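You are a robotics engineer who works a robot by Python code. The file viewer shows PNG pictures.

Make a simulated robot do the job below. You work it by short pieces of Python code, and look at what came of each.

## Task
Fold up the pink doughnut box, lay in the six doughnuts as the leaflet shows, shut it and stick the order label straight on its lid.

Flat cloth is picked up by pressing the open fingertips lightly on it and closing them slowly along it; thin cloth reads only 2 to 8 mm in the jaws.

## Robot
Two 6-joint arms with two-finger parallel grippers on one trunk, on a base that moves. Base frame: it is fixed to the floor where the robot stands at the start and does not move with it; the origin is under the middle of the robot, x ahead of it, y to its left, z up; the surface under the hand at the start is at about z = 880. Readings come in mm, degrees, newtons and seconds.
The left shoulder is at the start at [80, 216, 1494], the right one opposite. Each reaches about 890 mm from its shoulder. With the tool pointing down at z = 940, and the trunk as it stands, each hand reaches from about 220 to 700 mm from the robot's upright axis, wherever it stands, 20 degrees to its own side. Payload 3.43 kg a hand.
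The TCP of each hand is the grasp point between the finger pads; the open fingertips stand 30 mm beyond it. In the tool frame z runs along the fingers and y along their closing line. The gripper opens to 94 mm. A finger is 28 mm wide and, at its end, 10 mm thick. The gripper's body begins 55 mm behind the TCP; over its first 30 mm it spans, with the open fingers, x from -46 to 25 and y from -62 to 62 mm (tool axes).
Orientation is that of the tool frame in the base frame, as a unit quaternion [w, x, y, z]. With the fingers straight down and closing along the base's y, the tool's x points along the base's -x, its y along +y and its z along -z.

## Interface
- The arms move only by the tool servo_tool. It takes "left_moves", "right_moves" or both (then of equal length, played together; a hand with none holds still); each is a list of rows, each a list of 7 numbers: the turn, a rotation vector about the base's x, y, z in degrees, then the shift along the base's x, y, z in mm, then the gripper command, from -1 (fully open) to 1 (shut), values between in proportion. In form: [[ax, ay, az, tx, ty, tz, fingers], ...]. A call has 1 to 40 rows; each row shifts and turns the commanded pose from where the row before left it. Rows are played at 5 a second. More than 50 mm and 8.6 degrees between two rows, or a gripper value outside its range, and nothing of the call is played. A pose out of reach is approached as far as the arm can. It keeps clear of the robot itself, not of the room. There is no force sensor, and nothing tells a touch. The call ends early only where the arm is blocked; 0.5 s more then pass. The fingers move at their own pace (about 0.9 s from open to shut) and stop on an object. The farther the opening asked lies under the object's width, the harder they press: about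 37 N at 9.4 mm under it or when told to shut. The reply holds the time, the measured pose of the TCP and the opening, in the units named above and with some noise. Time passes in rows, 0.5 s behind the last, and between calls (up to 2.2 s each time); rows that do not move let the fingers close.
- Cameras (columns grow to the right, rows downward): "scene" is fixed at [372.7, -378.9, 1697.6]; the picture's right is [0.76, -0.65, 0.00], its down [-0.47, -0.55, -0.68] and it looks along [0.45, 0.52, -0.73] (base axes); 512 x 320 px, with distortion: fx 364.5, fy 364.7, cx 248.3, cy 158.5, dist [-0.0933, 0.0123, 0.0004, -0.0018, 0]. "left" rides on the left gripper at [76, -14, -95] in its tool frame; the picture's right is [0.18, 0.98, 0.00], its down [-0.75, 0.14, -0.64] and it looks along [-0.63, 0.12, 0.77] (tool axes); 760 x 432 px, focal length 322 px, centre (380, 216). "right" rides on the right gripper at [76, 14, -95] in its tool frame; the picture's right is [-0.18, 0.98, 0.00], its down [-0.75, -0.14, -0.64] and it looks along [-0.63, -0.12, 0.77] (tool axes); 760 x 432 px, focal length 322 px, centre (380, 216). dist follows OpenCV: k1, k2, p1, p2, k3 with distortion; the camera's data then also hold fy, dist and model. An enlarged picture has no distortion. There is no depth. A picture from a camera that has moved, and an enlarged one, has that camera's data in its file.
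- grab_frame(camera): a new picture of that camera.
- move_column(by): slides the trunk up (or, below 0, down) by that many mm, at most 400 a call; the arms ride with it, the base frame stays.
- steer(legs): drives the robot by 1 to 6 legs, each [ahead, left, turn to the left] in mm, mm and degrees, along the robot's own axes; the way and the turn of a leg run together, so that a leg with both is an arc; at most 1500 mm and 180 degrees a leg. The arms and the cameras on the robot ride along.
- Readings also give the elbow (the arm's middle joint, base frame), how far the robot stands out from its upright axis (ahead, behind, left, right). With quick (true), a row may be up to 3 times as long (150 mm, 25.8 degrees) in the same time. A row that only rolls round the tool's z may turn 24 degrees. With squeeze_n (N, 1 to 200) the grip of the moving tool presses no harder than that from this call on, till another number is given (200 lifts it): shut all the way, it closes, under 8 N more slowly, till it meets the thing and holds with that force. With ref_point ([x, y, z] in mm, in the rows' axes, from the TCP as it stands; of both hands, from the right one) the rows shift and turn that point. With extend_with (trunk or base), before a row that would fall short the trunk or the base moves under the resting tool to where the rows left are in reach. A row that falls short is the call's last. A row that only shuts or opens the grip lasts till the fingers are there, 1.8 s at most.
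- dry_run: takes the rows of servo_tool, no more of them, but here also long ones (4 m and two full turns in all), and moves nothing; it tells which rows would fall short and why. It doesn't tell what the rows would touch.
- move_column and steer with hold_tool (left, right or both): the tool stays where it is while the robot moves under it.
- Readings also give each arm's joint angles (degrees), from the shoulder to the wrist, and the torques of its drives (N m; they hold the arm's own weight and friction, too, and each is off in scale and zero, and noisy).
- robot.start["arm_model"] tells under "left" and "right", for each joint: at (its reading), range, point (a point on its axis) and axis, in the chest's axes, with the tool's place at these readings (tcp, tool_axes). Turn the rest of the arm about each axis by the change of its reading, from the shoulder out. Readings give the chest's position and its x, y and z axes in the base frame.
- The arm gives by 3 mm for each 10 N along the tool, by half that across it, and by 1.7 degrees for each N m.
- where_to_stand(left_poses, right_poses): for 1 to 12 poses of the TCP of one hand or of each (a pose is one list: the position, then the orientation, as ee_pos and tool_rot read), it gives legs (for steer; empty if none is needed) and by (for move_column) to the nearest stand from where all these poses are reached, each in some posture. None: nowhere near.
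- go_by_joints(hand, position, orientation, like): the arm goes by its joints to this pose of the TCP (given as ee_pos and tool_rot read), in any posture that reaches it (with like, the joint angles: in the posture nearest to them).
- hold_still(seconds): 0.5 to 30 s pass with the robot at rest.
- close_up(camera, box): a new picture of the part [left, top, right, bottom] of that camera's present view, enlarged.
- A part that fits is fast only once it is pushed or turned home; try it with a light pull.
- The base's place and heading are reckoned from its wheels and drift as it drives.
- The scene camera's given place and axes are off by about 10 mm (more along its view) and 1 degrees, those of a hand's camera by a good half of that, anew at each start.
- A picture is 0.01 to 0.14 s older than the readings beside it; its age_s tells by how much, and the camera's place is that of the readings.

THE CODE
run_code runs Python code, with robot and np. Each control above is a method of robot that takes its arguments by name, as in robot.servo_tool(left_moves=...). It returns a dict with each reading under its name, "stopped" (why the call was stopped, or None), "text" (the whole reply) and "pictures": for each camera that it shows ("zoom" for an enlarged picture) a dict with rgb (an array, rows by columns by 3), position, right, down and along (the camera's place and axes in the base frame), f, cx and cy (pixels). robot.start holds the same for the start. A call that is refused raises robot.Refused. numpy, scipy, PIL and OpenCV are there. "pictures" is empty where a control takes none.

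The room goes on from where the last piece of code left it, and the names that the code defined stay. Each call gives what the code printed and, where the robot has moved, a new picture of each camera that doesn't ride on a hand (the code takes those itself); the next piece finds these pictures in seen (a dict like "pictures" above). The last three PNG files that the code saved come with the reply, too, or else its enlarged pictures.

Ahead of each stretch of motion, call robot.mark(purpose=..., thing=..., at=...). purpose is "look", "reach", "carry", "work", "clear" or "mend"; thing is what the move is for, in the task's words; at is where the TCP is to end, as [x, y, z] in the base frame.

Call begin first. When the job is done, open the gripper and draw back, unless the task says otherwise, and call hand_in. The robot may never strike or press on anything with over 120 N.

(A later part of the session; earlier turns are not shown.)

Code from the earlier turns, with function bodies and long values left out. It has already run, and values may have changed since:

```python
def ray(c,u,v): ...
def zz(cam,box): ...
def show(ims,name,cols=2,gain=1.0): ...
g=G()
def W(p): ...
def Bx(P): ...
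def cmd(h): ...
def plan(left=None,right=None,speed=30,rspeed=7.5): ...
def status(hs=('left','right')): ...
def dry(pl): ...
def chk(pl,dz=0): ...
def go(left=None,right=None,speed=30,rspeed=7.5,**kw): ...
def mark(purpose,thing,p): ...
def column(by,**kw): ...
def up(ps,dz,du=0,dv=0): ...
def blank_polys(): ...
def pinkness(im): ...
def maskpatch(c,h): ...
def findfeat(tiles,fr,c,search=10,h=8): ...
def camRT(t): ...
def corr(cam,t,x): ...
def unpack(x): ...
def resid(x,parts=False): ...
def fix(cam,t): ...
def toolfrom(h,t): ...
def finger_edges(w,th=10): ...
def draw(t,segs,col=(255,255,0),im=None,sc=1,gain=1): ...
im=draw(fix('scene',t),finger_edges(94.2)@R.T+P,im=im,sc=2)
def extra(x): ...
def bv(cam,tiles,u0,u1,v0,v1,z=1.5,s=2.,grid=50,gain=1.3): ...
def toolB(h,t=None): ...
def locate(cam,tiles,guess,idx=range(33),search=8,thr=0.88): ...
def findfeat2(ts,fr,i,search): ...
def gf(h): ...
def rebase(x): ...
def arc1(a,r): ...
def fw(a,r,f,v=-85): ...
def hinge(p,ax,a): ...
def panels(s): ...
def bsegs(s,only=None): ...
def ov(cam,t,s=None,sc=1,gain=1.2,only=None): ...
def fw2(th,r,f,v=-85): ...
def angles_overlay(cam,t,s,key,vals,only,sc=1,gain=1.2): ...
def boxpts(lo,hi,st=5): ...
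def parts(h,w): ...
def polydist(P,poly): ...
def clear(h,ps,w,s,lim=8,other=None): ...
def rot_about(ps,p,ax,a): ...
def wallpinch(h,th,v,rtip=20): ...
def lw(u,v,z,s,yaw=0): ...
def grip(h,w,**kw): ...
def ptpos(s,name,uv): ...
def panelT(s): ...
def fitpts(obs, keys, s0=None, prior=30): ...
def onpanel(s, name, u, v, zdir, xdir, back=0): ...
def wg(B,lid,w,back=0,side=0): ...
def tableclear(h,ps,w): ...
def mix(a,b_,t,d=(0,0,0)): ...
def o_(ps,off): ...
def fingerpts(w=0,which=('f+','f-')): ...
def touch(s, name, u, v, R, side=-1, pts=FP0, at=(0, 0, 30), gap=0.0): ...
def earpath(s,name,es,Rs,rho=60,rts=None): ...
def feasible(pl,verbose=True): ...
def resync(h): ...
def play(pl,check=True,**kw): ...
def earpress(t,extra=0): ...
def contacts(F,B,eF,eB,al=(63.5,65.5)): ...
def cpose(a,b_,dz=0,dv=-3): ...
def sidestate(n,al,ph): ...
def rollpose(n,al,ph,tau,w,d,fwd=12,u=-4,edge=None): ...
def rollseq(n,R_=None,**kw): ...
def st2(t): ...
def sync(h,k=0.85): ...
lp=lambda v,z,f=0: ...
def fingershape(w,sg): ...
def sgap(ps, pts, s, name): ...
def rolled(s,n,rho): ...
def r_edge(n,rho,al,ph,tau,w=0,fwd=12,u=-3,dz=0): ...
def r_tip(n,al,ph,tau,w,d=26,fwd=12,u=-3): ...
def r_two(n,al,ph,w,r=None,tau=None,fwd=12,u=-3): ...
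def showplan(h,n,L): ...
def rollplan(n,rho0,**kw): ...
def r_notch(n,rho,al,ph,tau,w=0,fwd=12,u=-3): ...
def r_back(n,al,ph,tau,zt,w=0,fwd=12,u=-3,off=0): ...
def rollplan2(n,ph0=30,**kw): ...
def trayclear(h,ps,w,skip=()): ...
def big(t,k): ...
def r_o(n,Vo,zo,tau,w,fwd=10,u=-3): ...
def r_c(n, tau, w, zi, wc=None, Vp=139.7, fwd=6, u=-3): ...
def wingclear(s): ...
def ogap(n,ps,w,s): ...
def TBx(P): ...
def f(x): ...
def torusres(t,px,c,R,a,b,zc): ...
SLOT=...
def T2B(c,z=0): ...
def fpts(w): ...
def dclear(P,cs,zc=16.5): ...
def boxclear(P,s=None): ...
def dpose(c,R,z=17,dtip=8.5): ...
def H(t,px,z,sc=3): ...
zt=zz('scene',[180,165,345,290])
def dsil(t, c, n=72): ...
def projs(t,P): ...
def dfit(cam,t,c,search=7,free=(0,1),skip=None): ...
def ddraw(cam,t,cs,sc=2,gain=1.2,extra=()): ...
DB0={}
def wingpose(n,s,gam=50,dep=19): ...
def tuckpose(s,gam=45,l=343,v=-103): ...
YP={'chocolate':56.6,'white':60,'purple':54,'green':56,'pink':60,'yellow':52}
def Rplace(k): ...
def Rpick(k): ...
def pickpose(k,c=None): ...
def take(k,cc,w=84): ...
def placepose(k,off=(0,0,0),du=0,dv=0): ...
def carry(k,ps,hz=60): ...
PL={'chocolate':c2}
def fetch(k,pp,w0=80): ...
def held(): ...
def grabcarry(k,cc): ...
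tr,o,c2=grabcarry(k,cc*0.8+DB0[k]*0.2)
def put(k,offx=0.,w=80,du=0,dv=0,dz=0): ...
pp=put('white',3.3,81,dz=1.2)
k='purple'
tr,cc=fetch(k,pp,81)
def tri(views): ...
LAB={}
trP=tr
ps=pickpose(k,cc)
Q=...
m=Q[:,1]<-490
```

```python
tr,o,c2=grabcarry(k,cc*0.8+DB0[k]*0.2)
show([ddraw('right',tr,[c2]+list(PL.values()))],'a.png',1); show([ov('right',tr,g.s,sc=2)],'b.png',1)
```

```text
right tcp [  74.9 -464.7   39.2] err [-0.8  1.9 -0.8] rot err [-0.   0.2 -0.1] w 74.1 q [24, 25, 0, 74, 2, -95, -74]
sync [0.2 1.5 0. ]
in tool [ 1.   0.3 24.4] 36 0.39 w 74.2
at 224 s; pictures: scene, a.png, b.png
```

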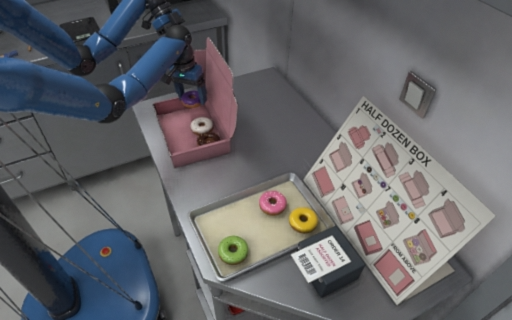

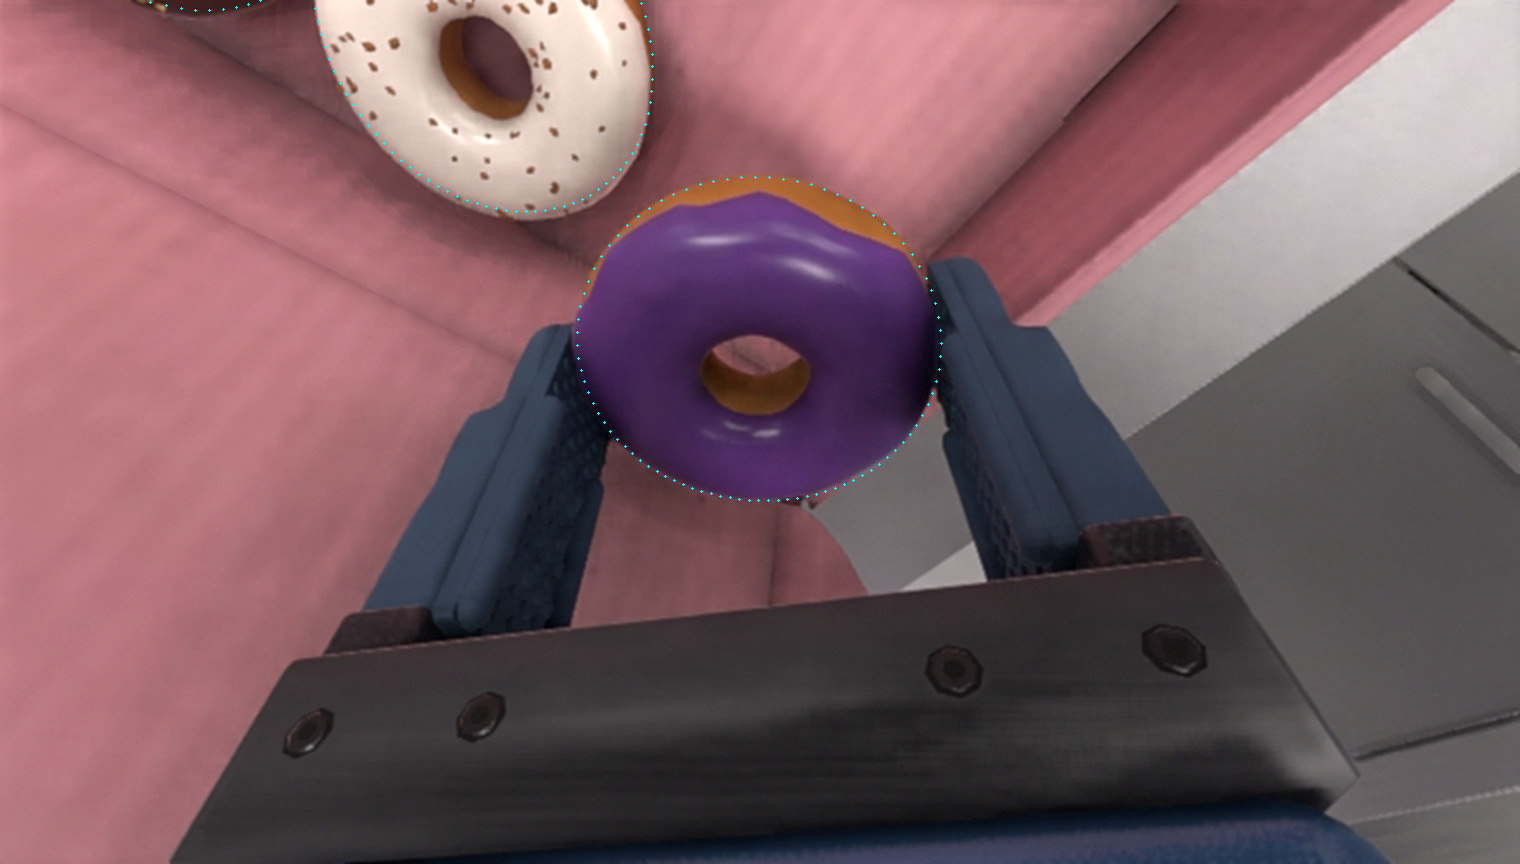

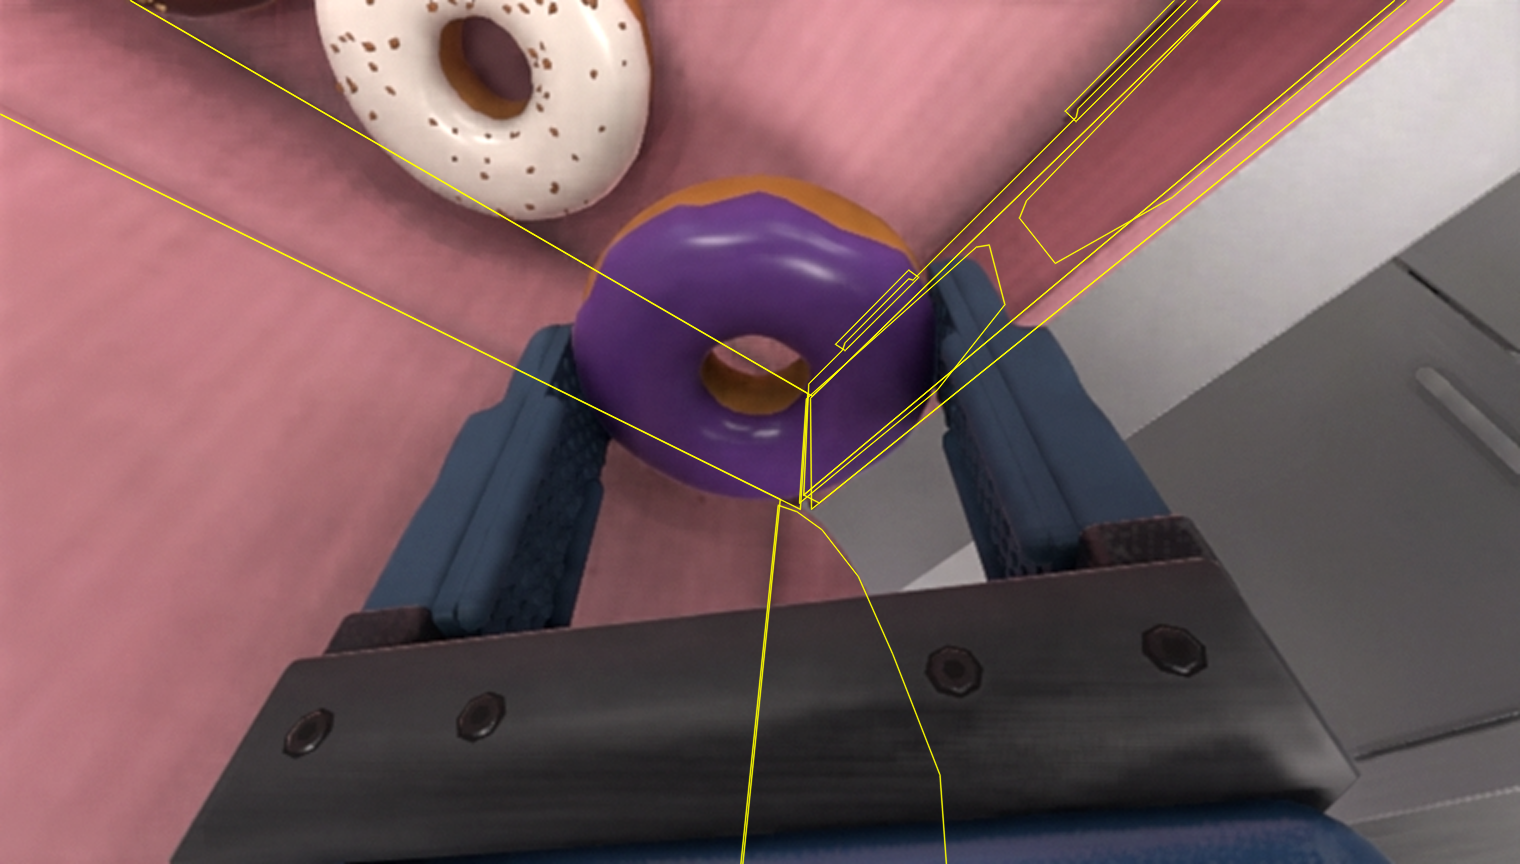

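```python
zd2=zz('scene',[190,170,330,270])
d=ray(fix('scene',seen['scene']),273,202); t0=fix('scene',seen['scene']); P=t0['position']+d*(g.TO[2]+20-t0['position'][2])/d[2]; print(Bx(P).round(1))
cp,nn,md=dfit('scene',zd2,np.r_[Bx(P)[:2],15],7); print('pink now',cp.round(1),nn,md,'was',DB0['pink'].round(1))
for j in('green','yellow'): print(j,(dfit('scene',zd2,DB0[j],5)[0]-DB0[j]).round(1))
show([ddraw('scene',zd2,[cp,DB0['pink'],DB0['green'],DB0['yellow']],3)],'a.png',1)
show([ddraw('right',trP,[cp,DB0['pink'],DB0['green'],DB0['yellow']])],'b.png',1)
```

```text
[ 127.1 -377.    20. ]
pink now [ 126.9 -376.1   15. ] 48 0.24 was [  73.3 -364.8   15. ]
green [-0.1  0.   0. ]
yellow [-0.1  0.1  0. ]
at 224 s; pictures: a.png, b.png
```

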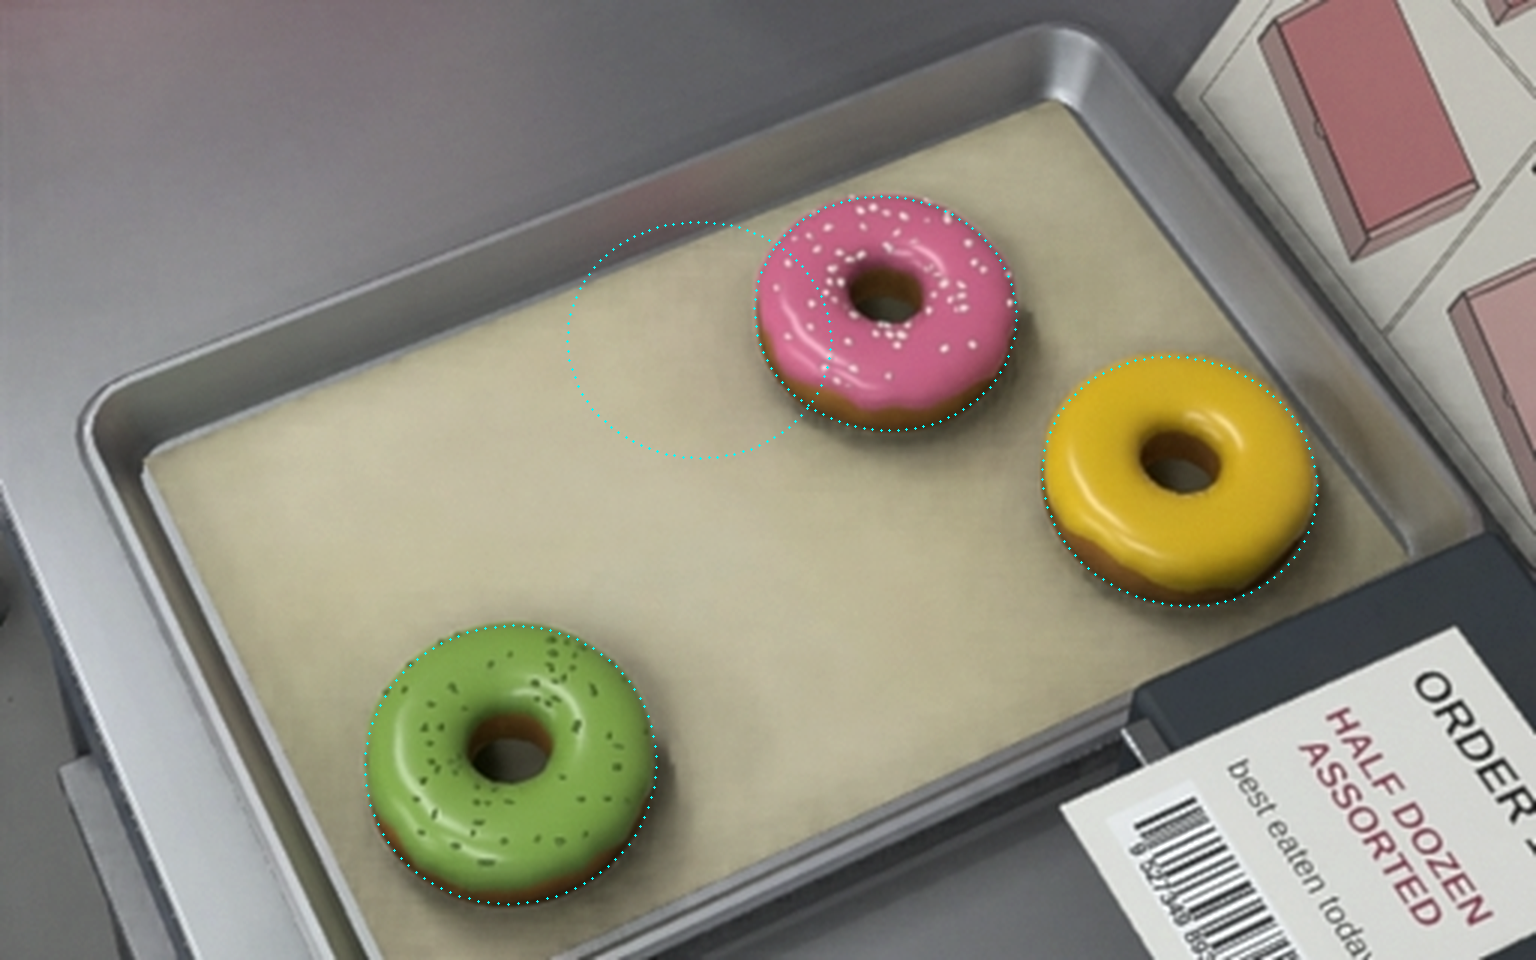

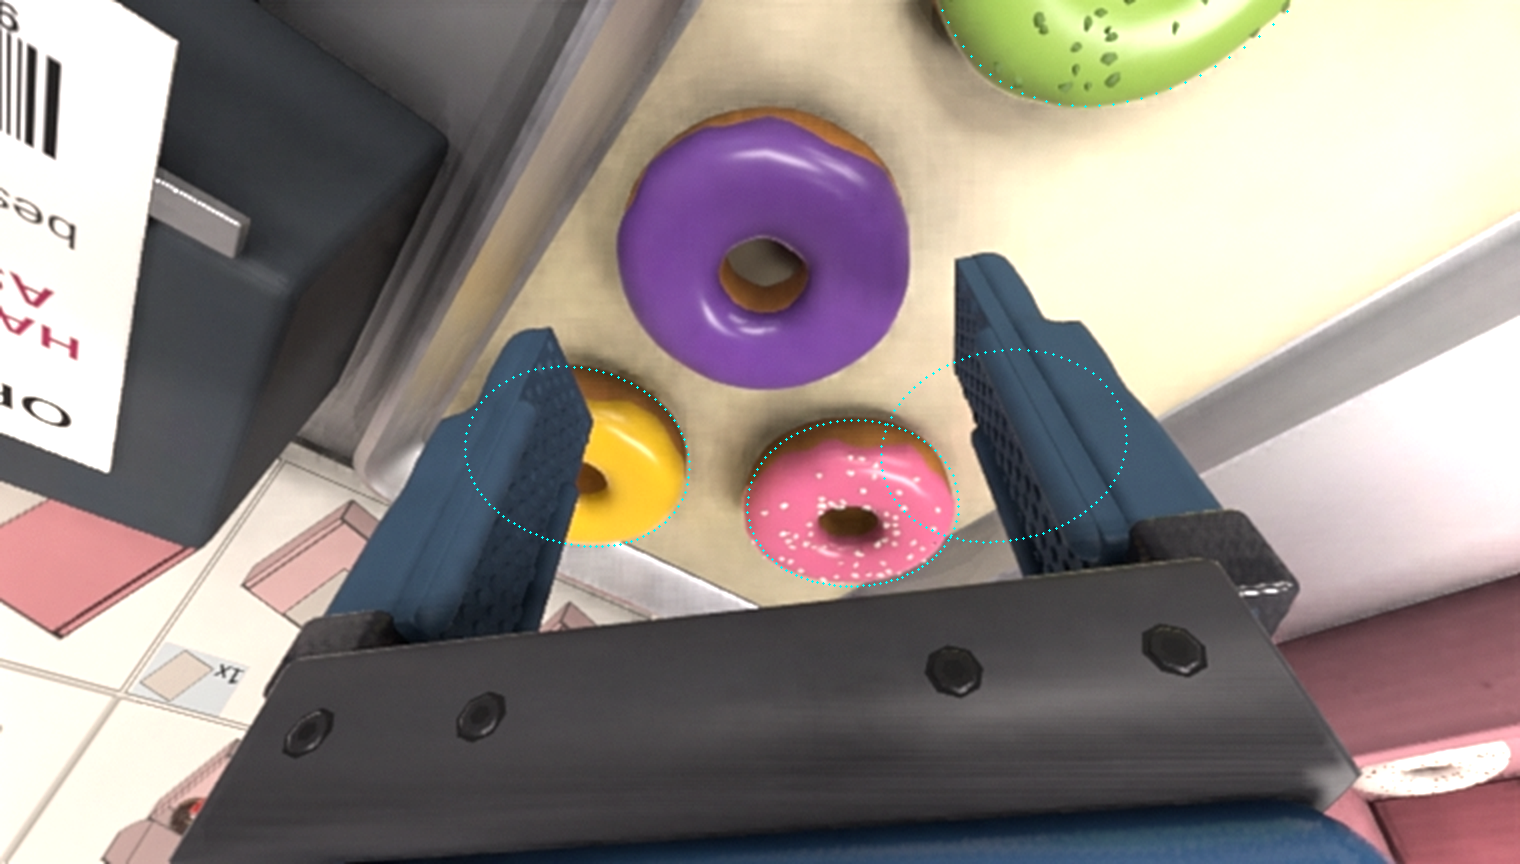

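```python
DB0['pink']=cp
pp=put('purple',1.2,80,dv=0.3,dz=-0.5)
def rescan(k):
    t=zz('scene',[190,170,330,270]); c,nn,md=dfit('scene',t,DB0[k],6); print('scene',k,(c-DB0[k]).round(1),nn,md)
    if md>0.9 or np.abs(c-DB0[k]).max()>3: show([ddraw('scene',t,[c],3)],'c.png',1); raise RuntimeError('moved?')
k='green'; rescan(k); tr,cc=fetch(k,pp,80); show([ddraw('right',tr,[cc])],'b.png',1)
```

```text
right tcp [36.3 78.3 42.2] err [-2.  -1.4  1.4] rot err [-0.   0.3 -0.2] w 74.2 q [-36, 39, 0, 51, -3, -86, -4]
placed [36.1 78.9 15.5] 40 0.42
scene green [-0.1  0.1  0. ] 48 0.26
[] [[38.0, 80.0, 62.0], [36.0, 80.0, 89.0], [32.0, 52.0, 99.0], [28.0, 10.0, 99.0], [23.0, -32.0, 100.0], [18.0, -73.0, 100.0], [14.0, -115.0, 100.0], [9.0, -157.0, 100.0], [4.0, -199.0, 101.0], [-0.0, -241.0, 98.0], [-5.0, -283.0, 96.0], [-10.0, -325.0, 93.0], [-14.0, -367.0, 90.0], [-19.0, -409.0, 88.0], [-24.0, -450.0, 85.0], [-26.0, -472.0, 80.0]]
sync [-4.4 -4.7  1.4]
seen [ 0.5 -1.5  0. ] 48 0.21
at 230 s; pictures: scene, a.png, b.png
```

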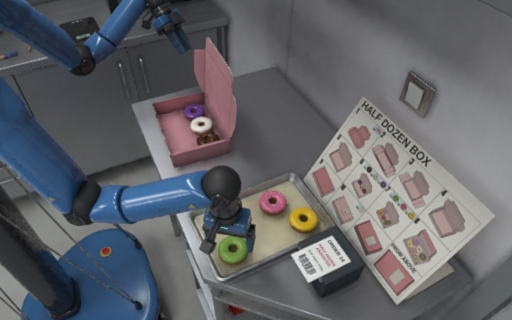

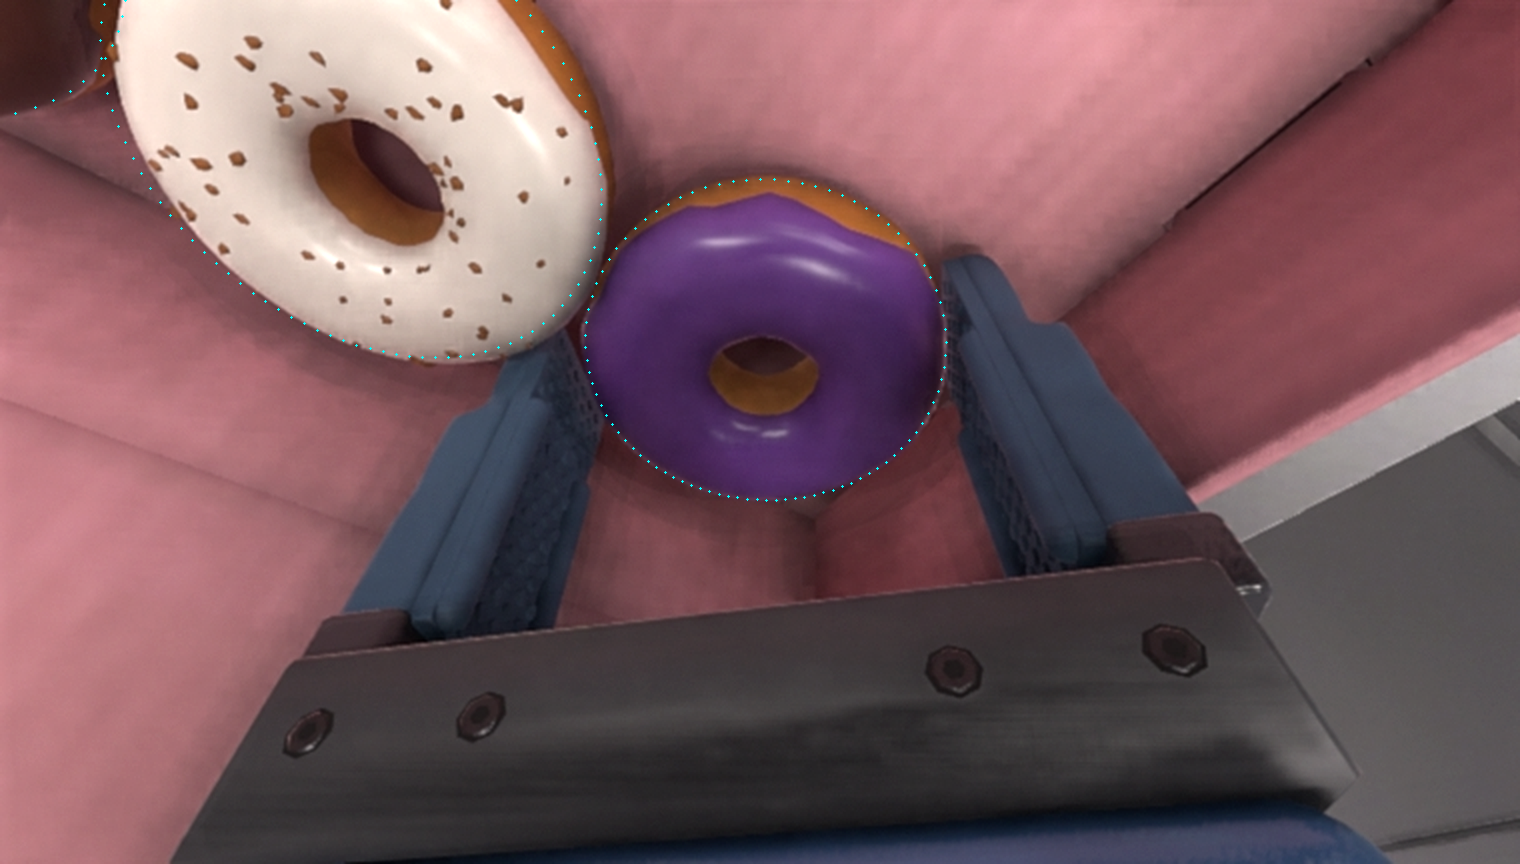

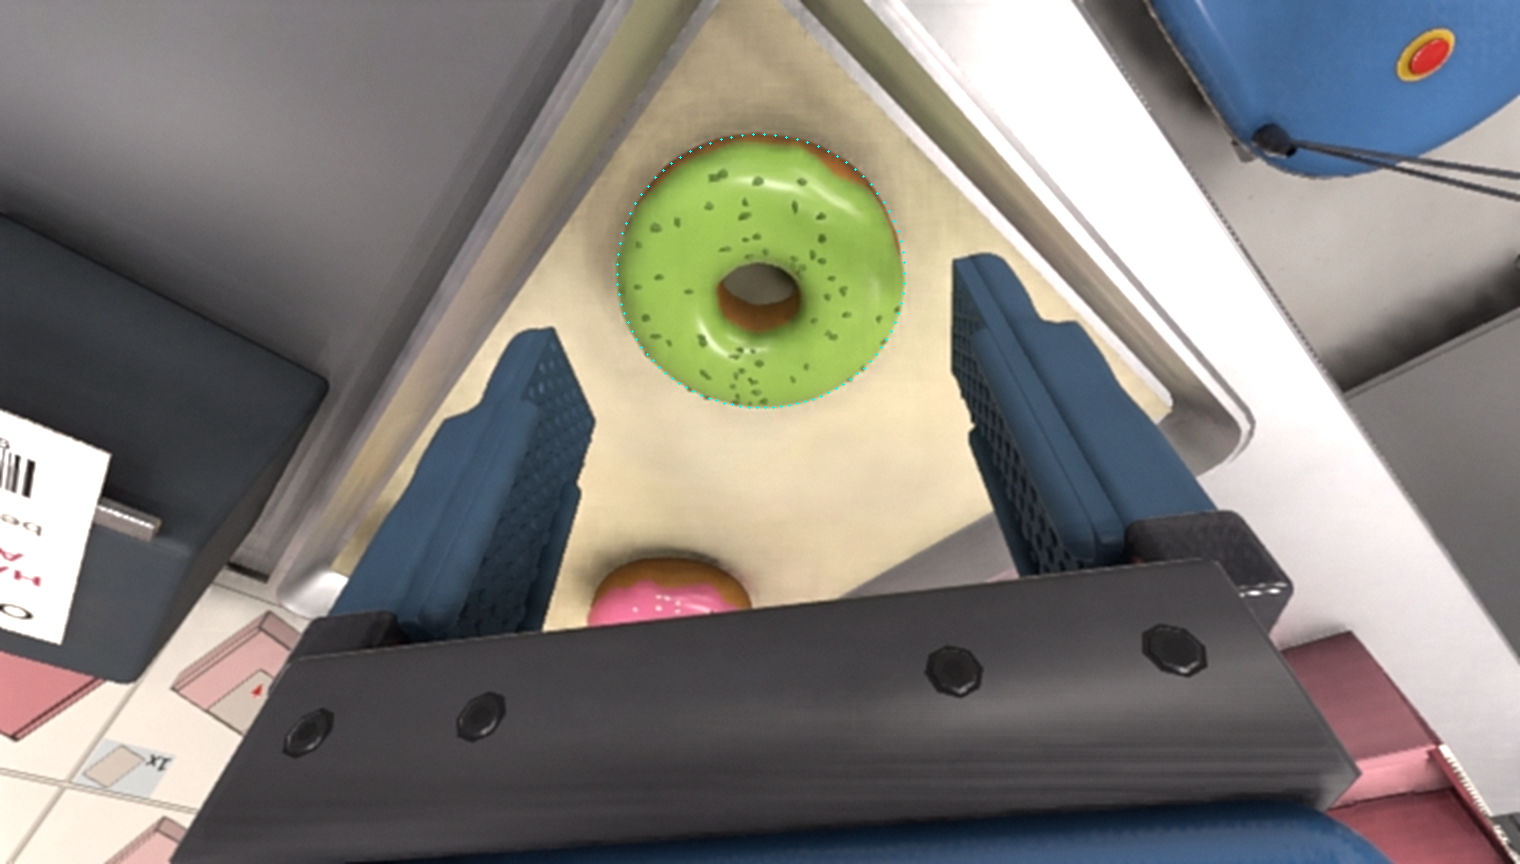

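```python
ts=zz('scene',[135,75,263,175]); tl=gf('left')
for j in PL: c,nn,md=dfit('scene',ts,PL[j],5); print(j,c.round(1),PL[j].round(1),nn,md)
show([ov('scene',ts,g.s,sc=3)],'a.png',1); show([ddraw('scene',ts,PL.values(),3)],'b.png',1); show([ov('left',tl,g.s,sc=2)],'c.png',1)
```

```text
chocolate [ 39.  -76.5  15.5] [ 38.5 -77.9  15.5] 43 1.26
white [40.3  4.5 15.5] [40.3  0.6 15.5] 40 0.47
purple [36.7 79.5 15.5] [36.1 78.9 15.5] 45 0.46
at 230 s; pictures: a.png, b.png, c.png
```

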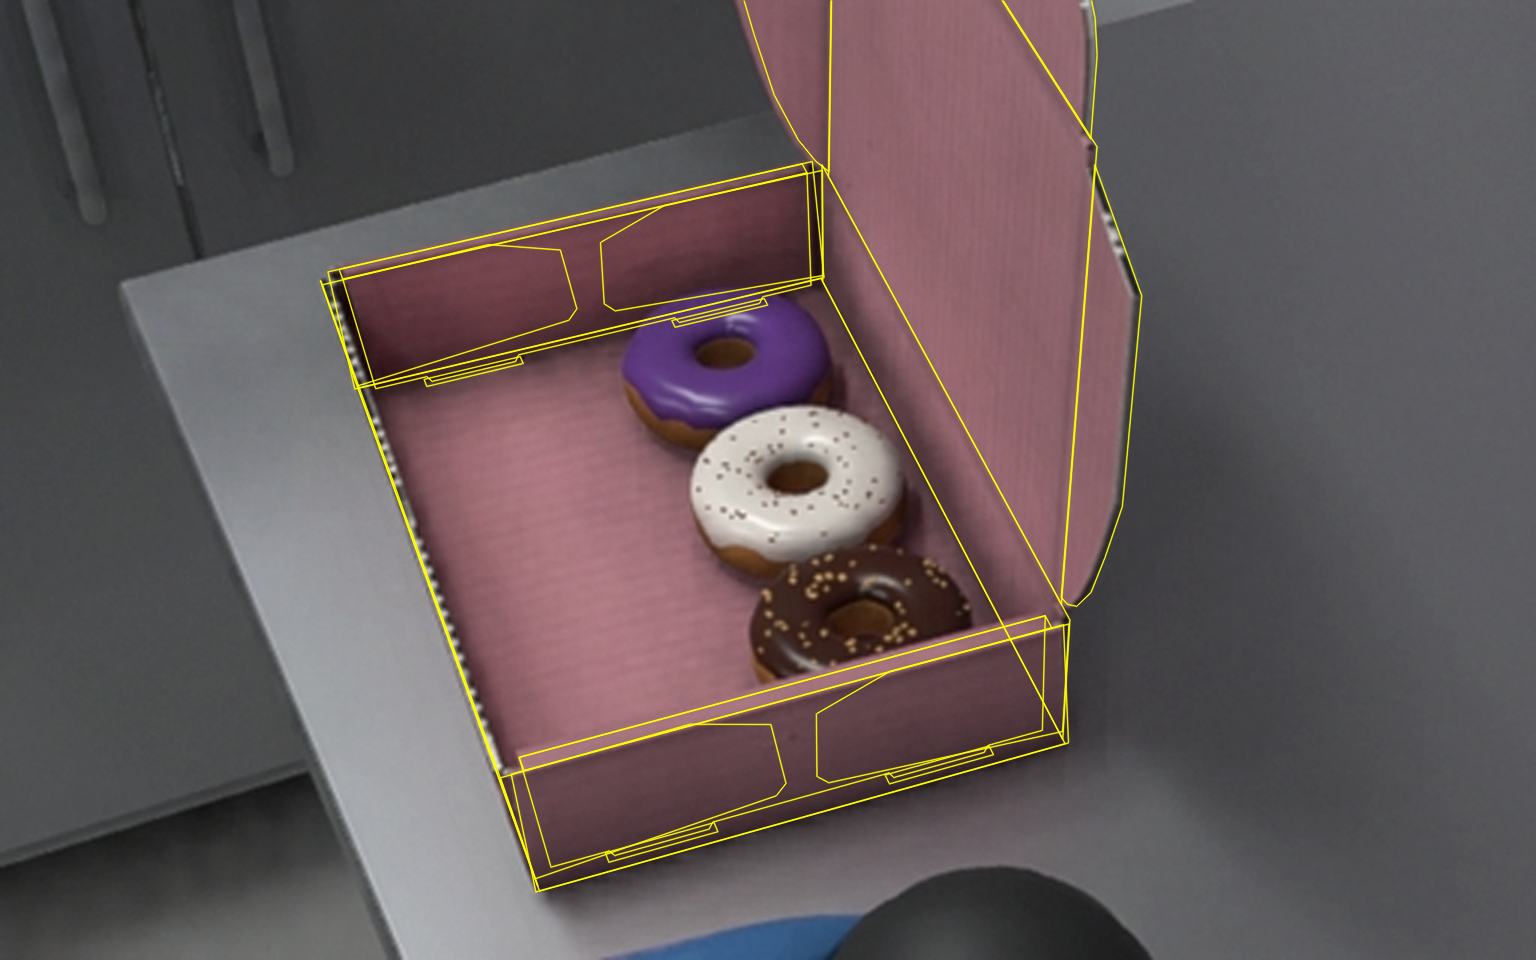

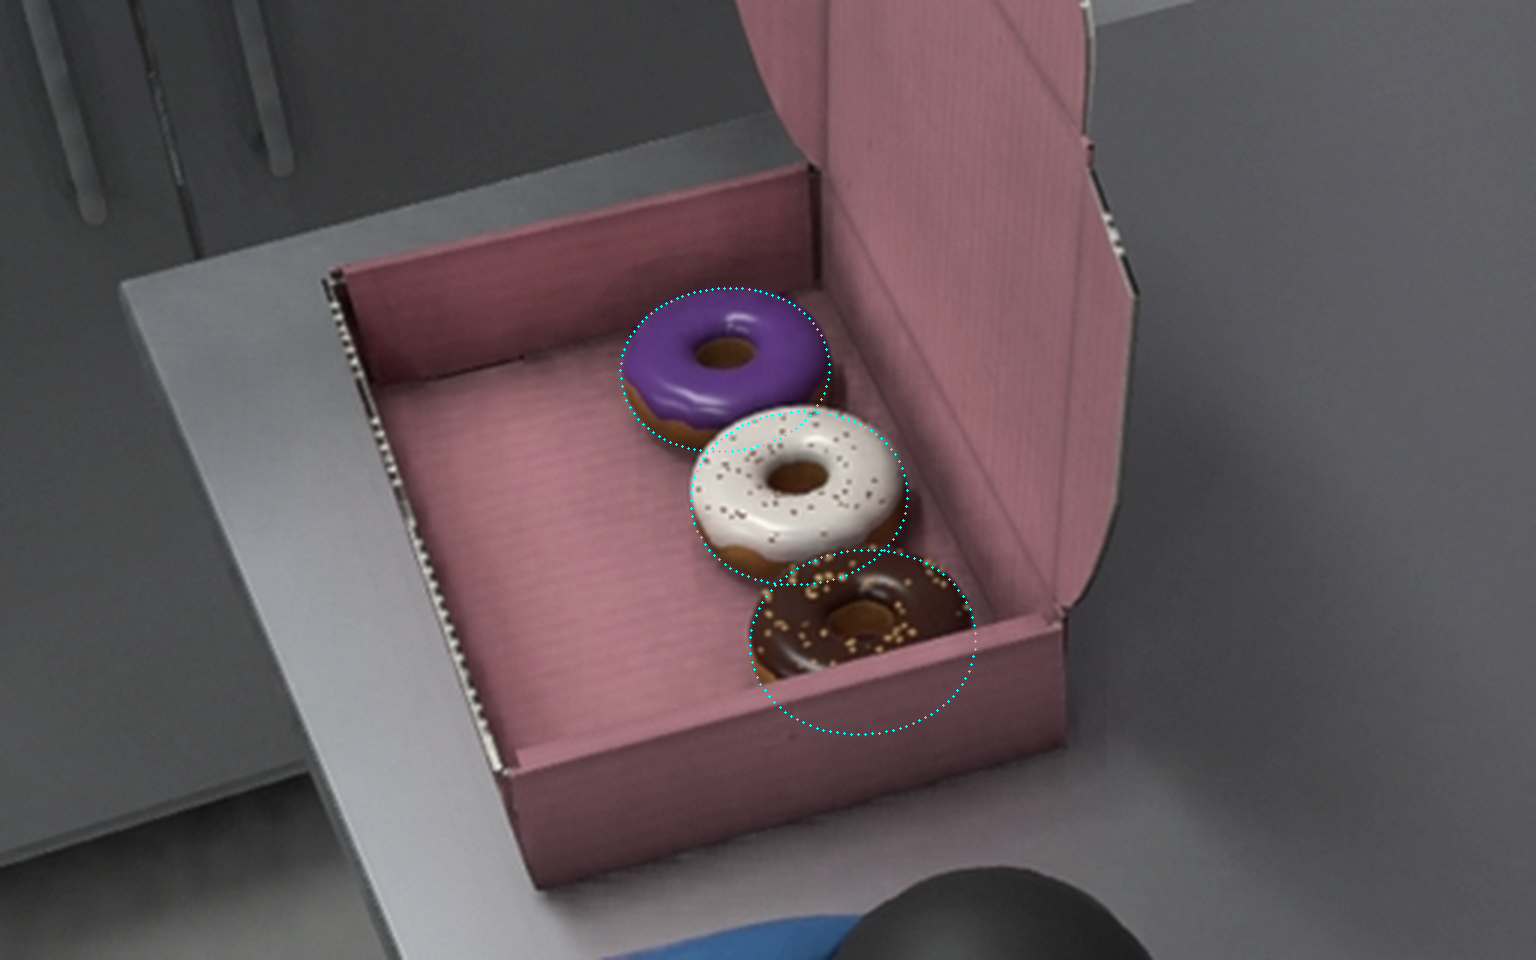

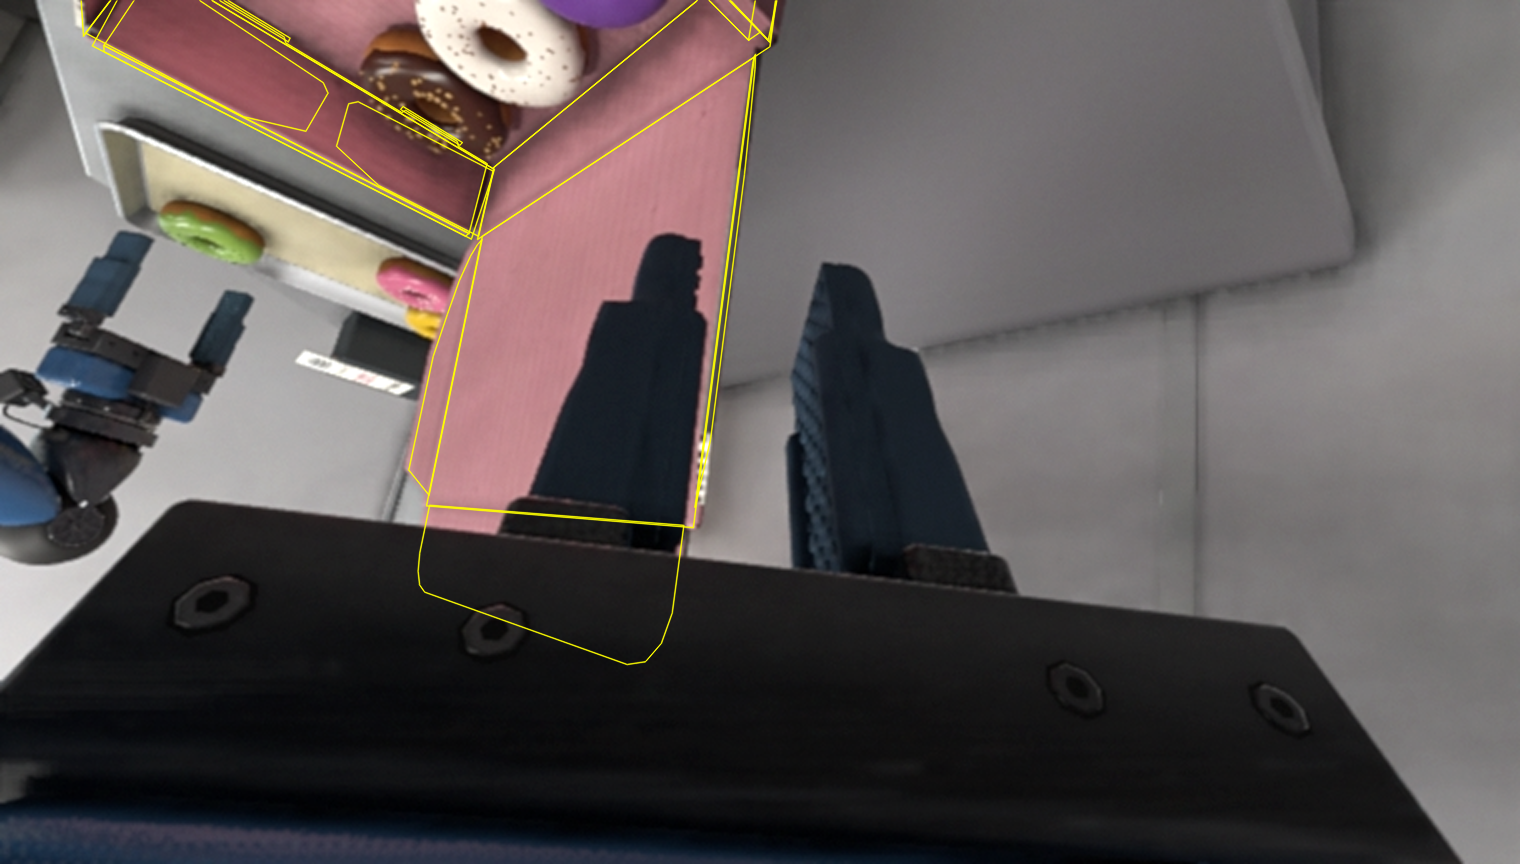

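```python
PL['white']=np.array([40.3,2,15.5]); g.s['lid']=-0.3
tr,o,c2=grabcarry(k,cc*0.8+DB0[k]*0.2)
im=ddraw('right',tr,[c2]+list(PL.values())); show([im],'a.png',1); show([ov('right',tr,g.s,sc=2)],'b.png',1)
```

```text
right tcp [ -24.  -470.6   39.5] err [ 1.8  2.9 -0.5] rot err [0.3 0.3 0.1] w 72.4 q [30, 11, 0, 95, 2, -103, -81]
right 13 rows; ik err 0.2 margin 0 min [ -26    6    0   97   -2 -115  -81] max [  30   14    0  112    2 -105  -15]
Traceback (most recent call last):
  File "code155", line 2, in <module>
    tr,o,c2=grabcarry(k,cc*0.8+DB0[k]*0.2)
            ~~~~~~~~~^^^^^^^^^^^^^^^^^^^^^
  File "code148", line 9, in grabcarry
    mark('carry',k+' doughnut',placepose(k)[0]); play(pl); print('sync',sync('right')); return held()
                                                 ~~~~^^^^
  File "code56", line 14, in play
    if check and not feasible(pl,False): raise RuntimeError('not in reach; nothing moved')
                                         ^^^^^^^^^^^^^^^^^^^^^^^^^^^^^^^^^^^^^^^^^^^^^^^^^
RuntimeError: not in reach; nothing moved
at 233 s; pictures: scene
```

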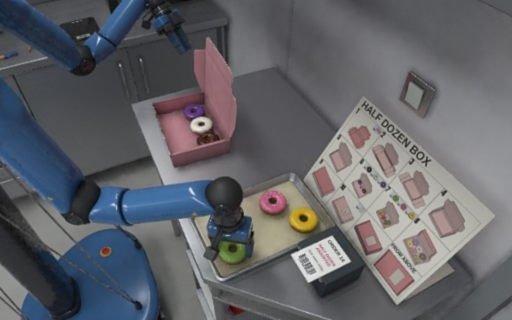

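```python
def carry(k,ps,hz=60):
    pp=placepose(k); R=pp[1]; above=up(pp,hz,-3 if SLOT[k][0]>0 else 2,0)
    m=ps[0]+(above[0]-ps[0])*(-215-ps[0][1])/(above[0][1]-ps[0][1])
    way=[(up(ps,14),66,14),(up(ps,44,-10 if ps[0][0]>100 else 0,6),66,26),((np.array([np.clip(m[0],-4,28),-215,pp[0][2]+hz+1]),R),66),(up(above,1,4,-22),66),(above,66,16)]
    pl=plan(right=way,speed=42,rspeed=8)
    bad=[(i,c) for i,(p,w) in enumerate(pl['right']) for c in clear('right',p,74,g.s,5)]
    return pl,bad
pl,bad=carry(k,cmd('right')); print(bad); feasible(pl)
mark('carry',k+' doughnut',placepose(k)[0]); play(pl); print('sync',sync('right')); tr,o,c2=held()
im=ddraw('right',tr,[c2]+list(PL.values())); show([im],'a.png',1); show([ov('right',tr,g.s,sc=2)],'b.png',1)
```

```text
[]
right 13 rows; ik err 0.0 margin 1 min [ -26    9    0   97   -2 -114  -81] max [  30   14    0  108    2 -105  -15]
sync [1.6 4.3 0.6]
in tool [ 1.9  0.  24.4] 36 0.39 w 72.3
at 236 s; pictures: scene, a.png, b.png
```

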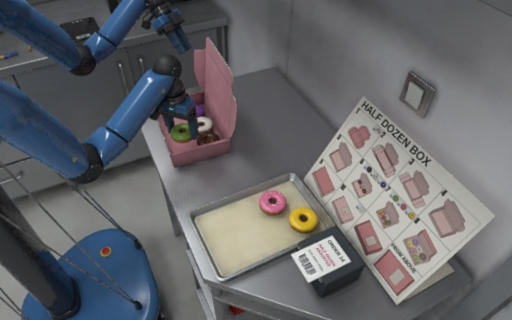

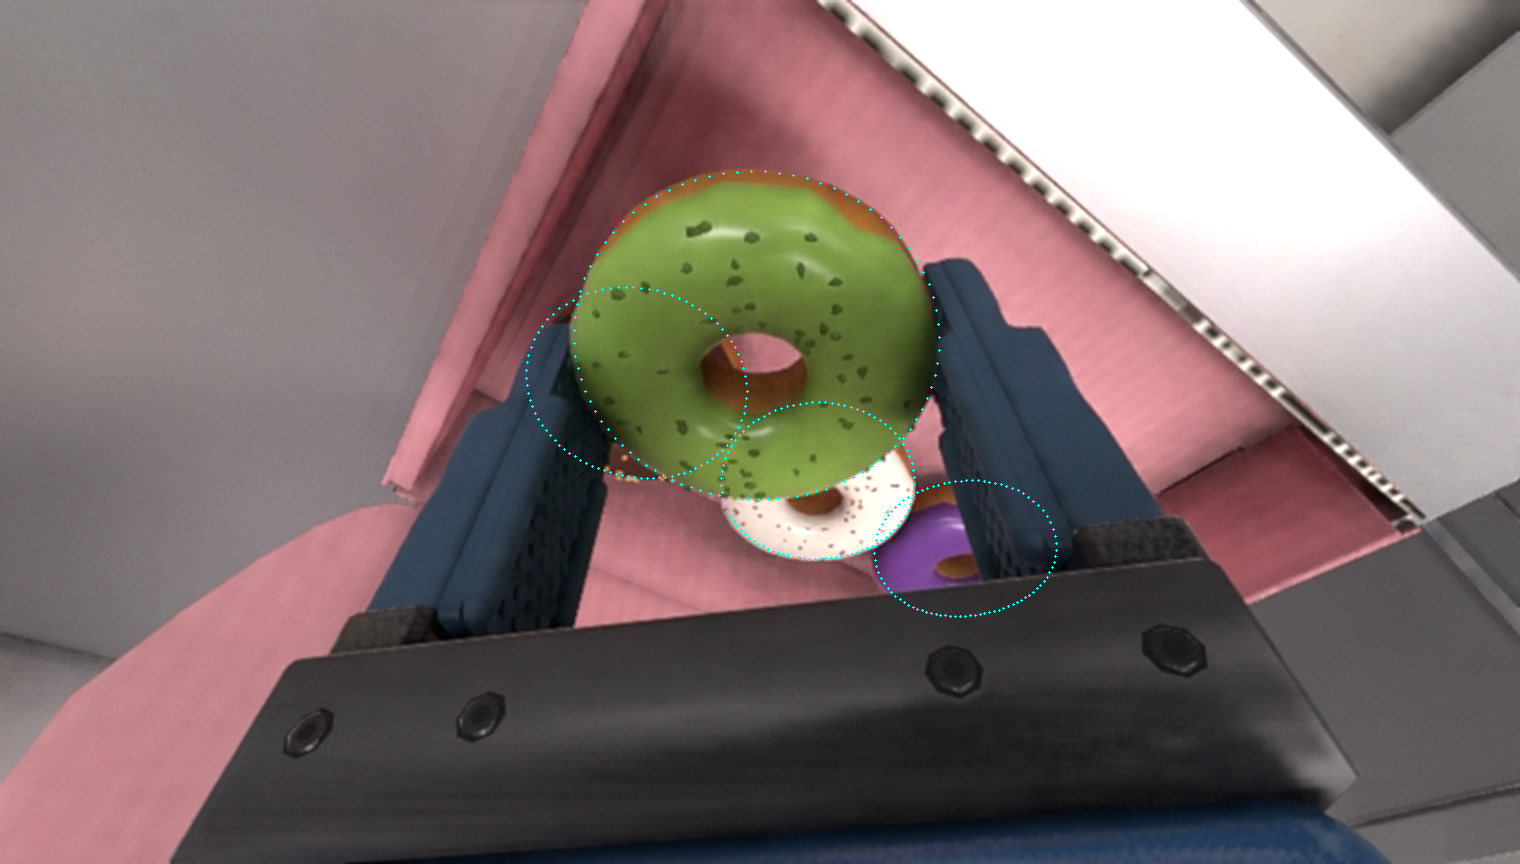

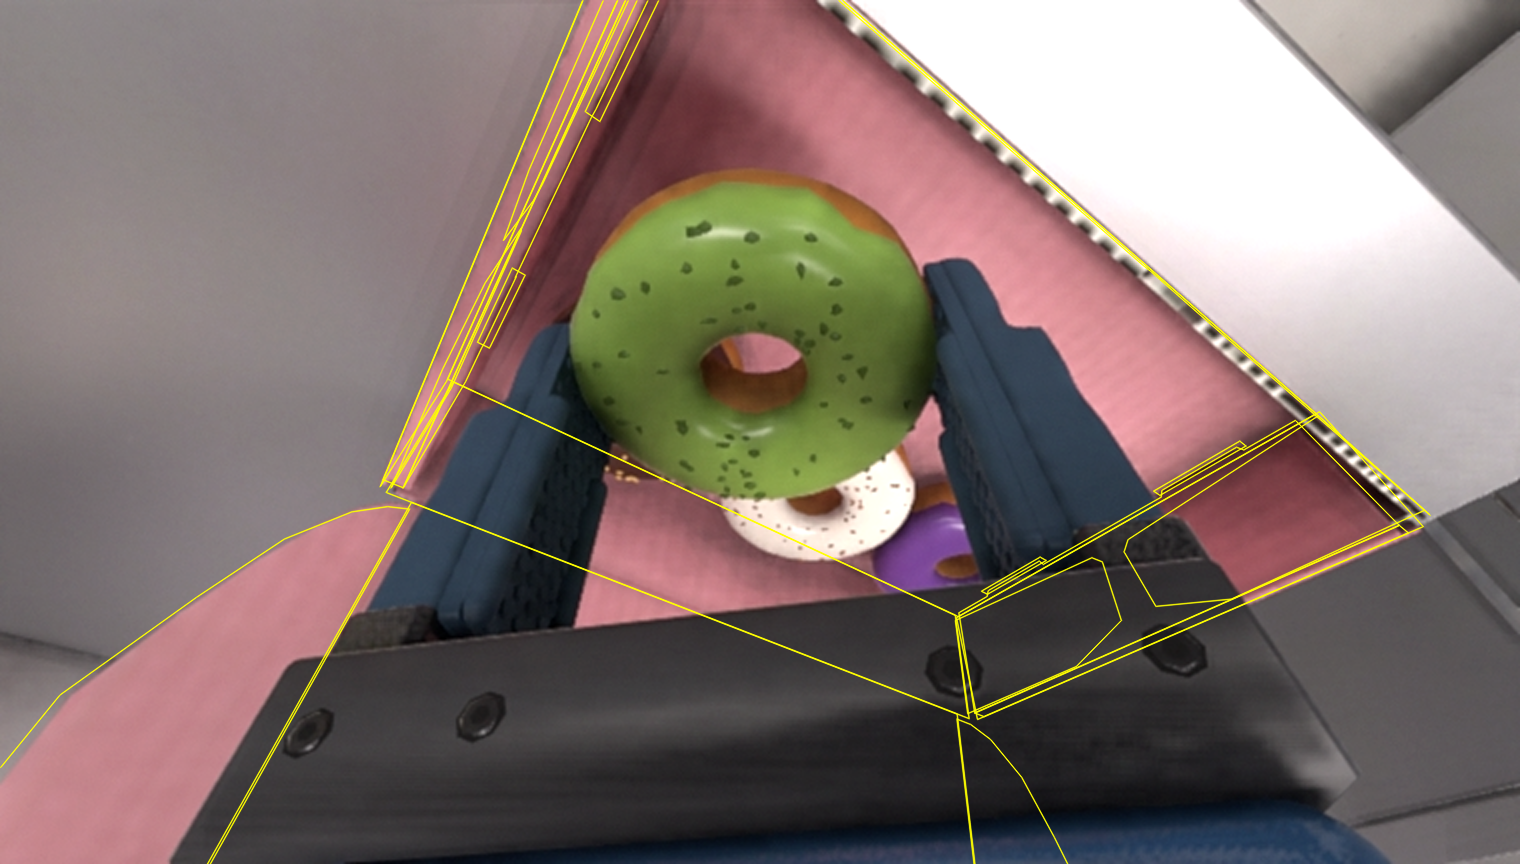

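```python
pp=put('green',1.9,79,dv=0.5,dz=-0.3)
YP['pink']=70; k='pink'; rescan(k); tr,cc=fetch(k,pp,79); show([ddraw('right',tr,[cc,DB0['yellow']])],'b.png',1)
```

```text
right tcp [-39.2 -76.1  40.1] err [ 0.6  0.5 -1. ] rot err [0.2 0.1 0. ] w 72.3 q [-26, 12, 0, 94, -2, -102, -15]
placed [-39.  -77.8  15.5] 38 0.64
scene pink [-0.  -0.1  0. ] 48 0.35
[] [[-40.0, -77.0, 62.0], [-38.0, -77.0, 89.0], [-26.0, -101.0, 99.0], [-6.0, -138.0, 100.0], [13.0, -175.0, 101.0], [32.0, -212.0, 100.0], [53.0, -249.0, 97.0], [74.0, -285.0, 93.0], [94.0, -321.0, 89.0], [115.0, -358.0, 85.0], [126.0, -377.0, 80.0]]
sync [-0.6 -1.4 -0.6]
seen [ 1.4 -1.3  0. ] 48 0.23
at 241 s; pictures: scene, a.png, b.png
```

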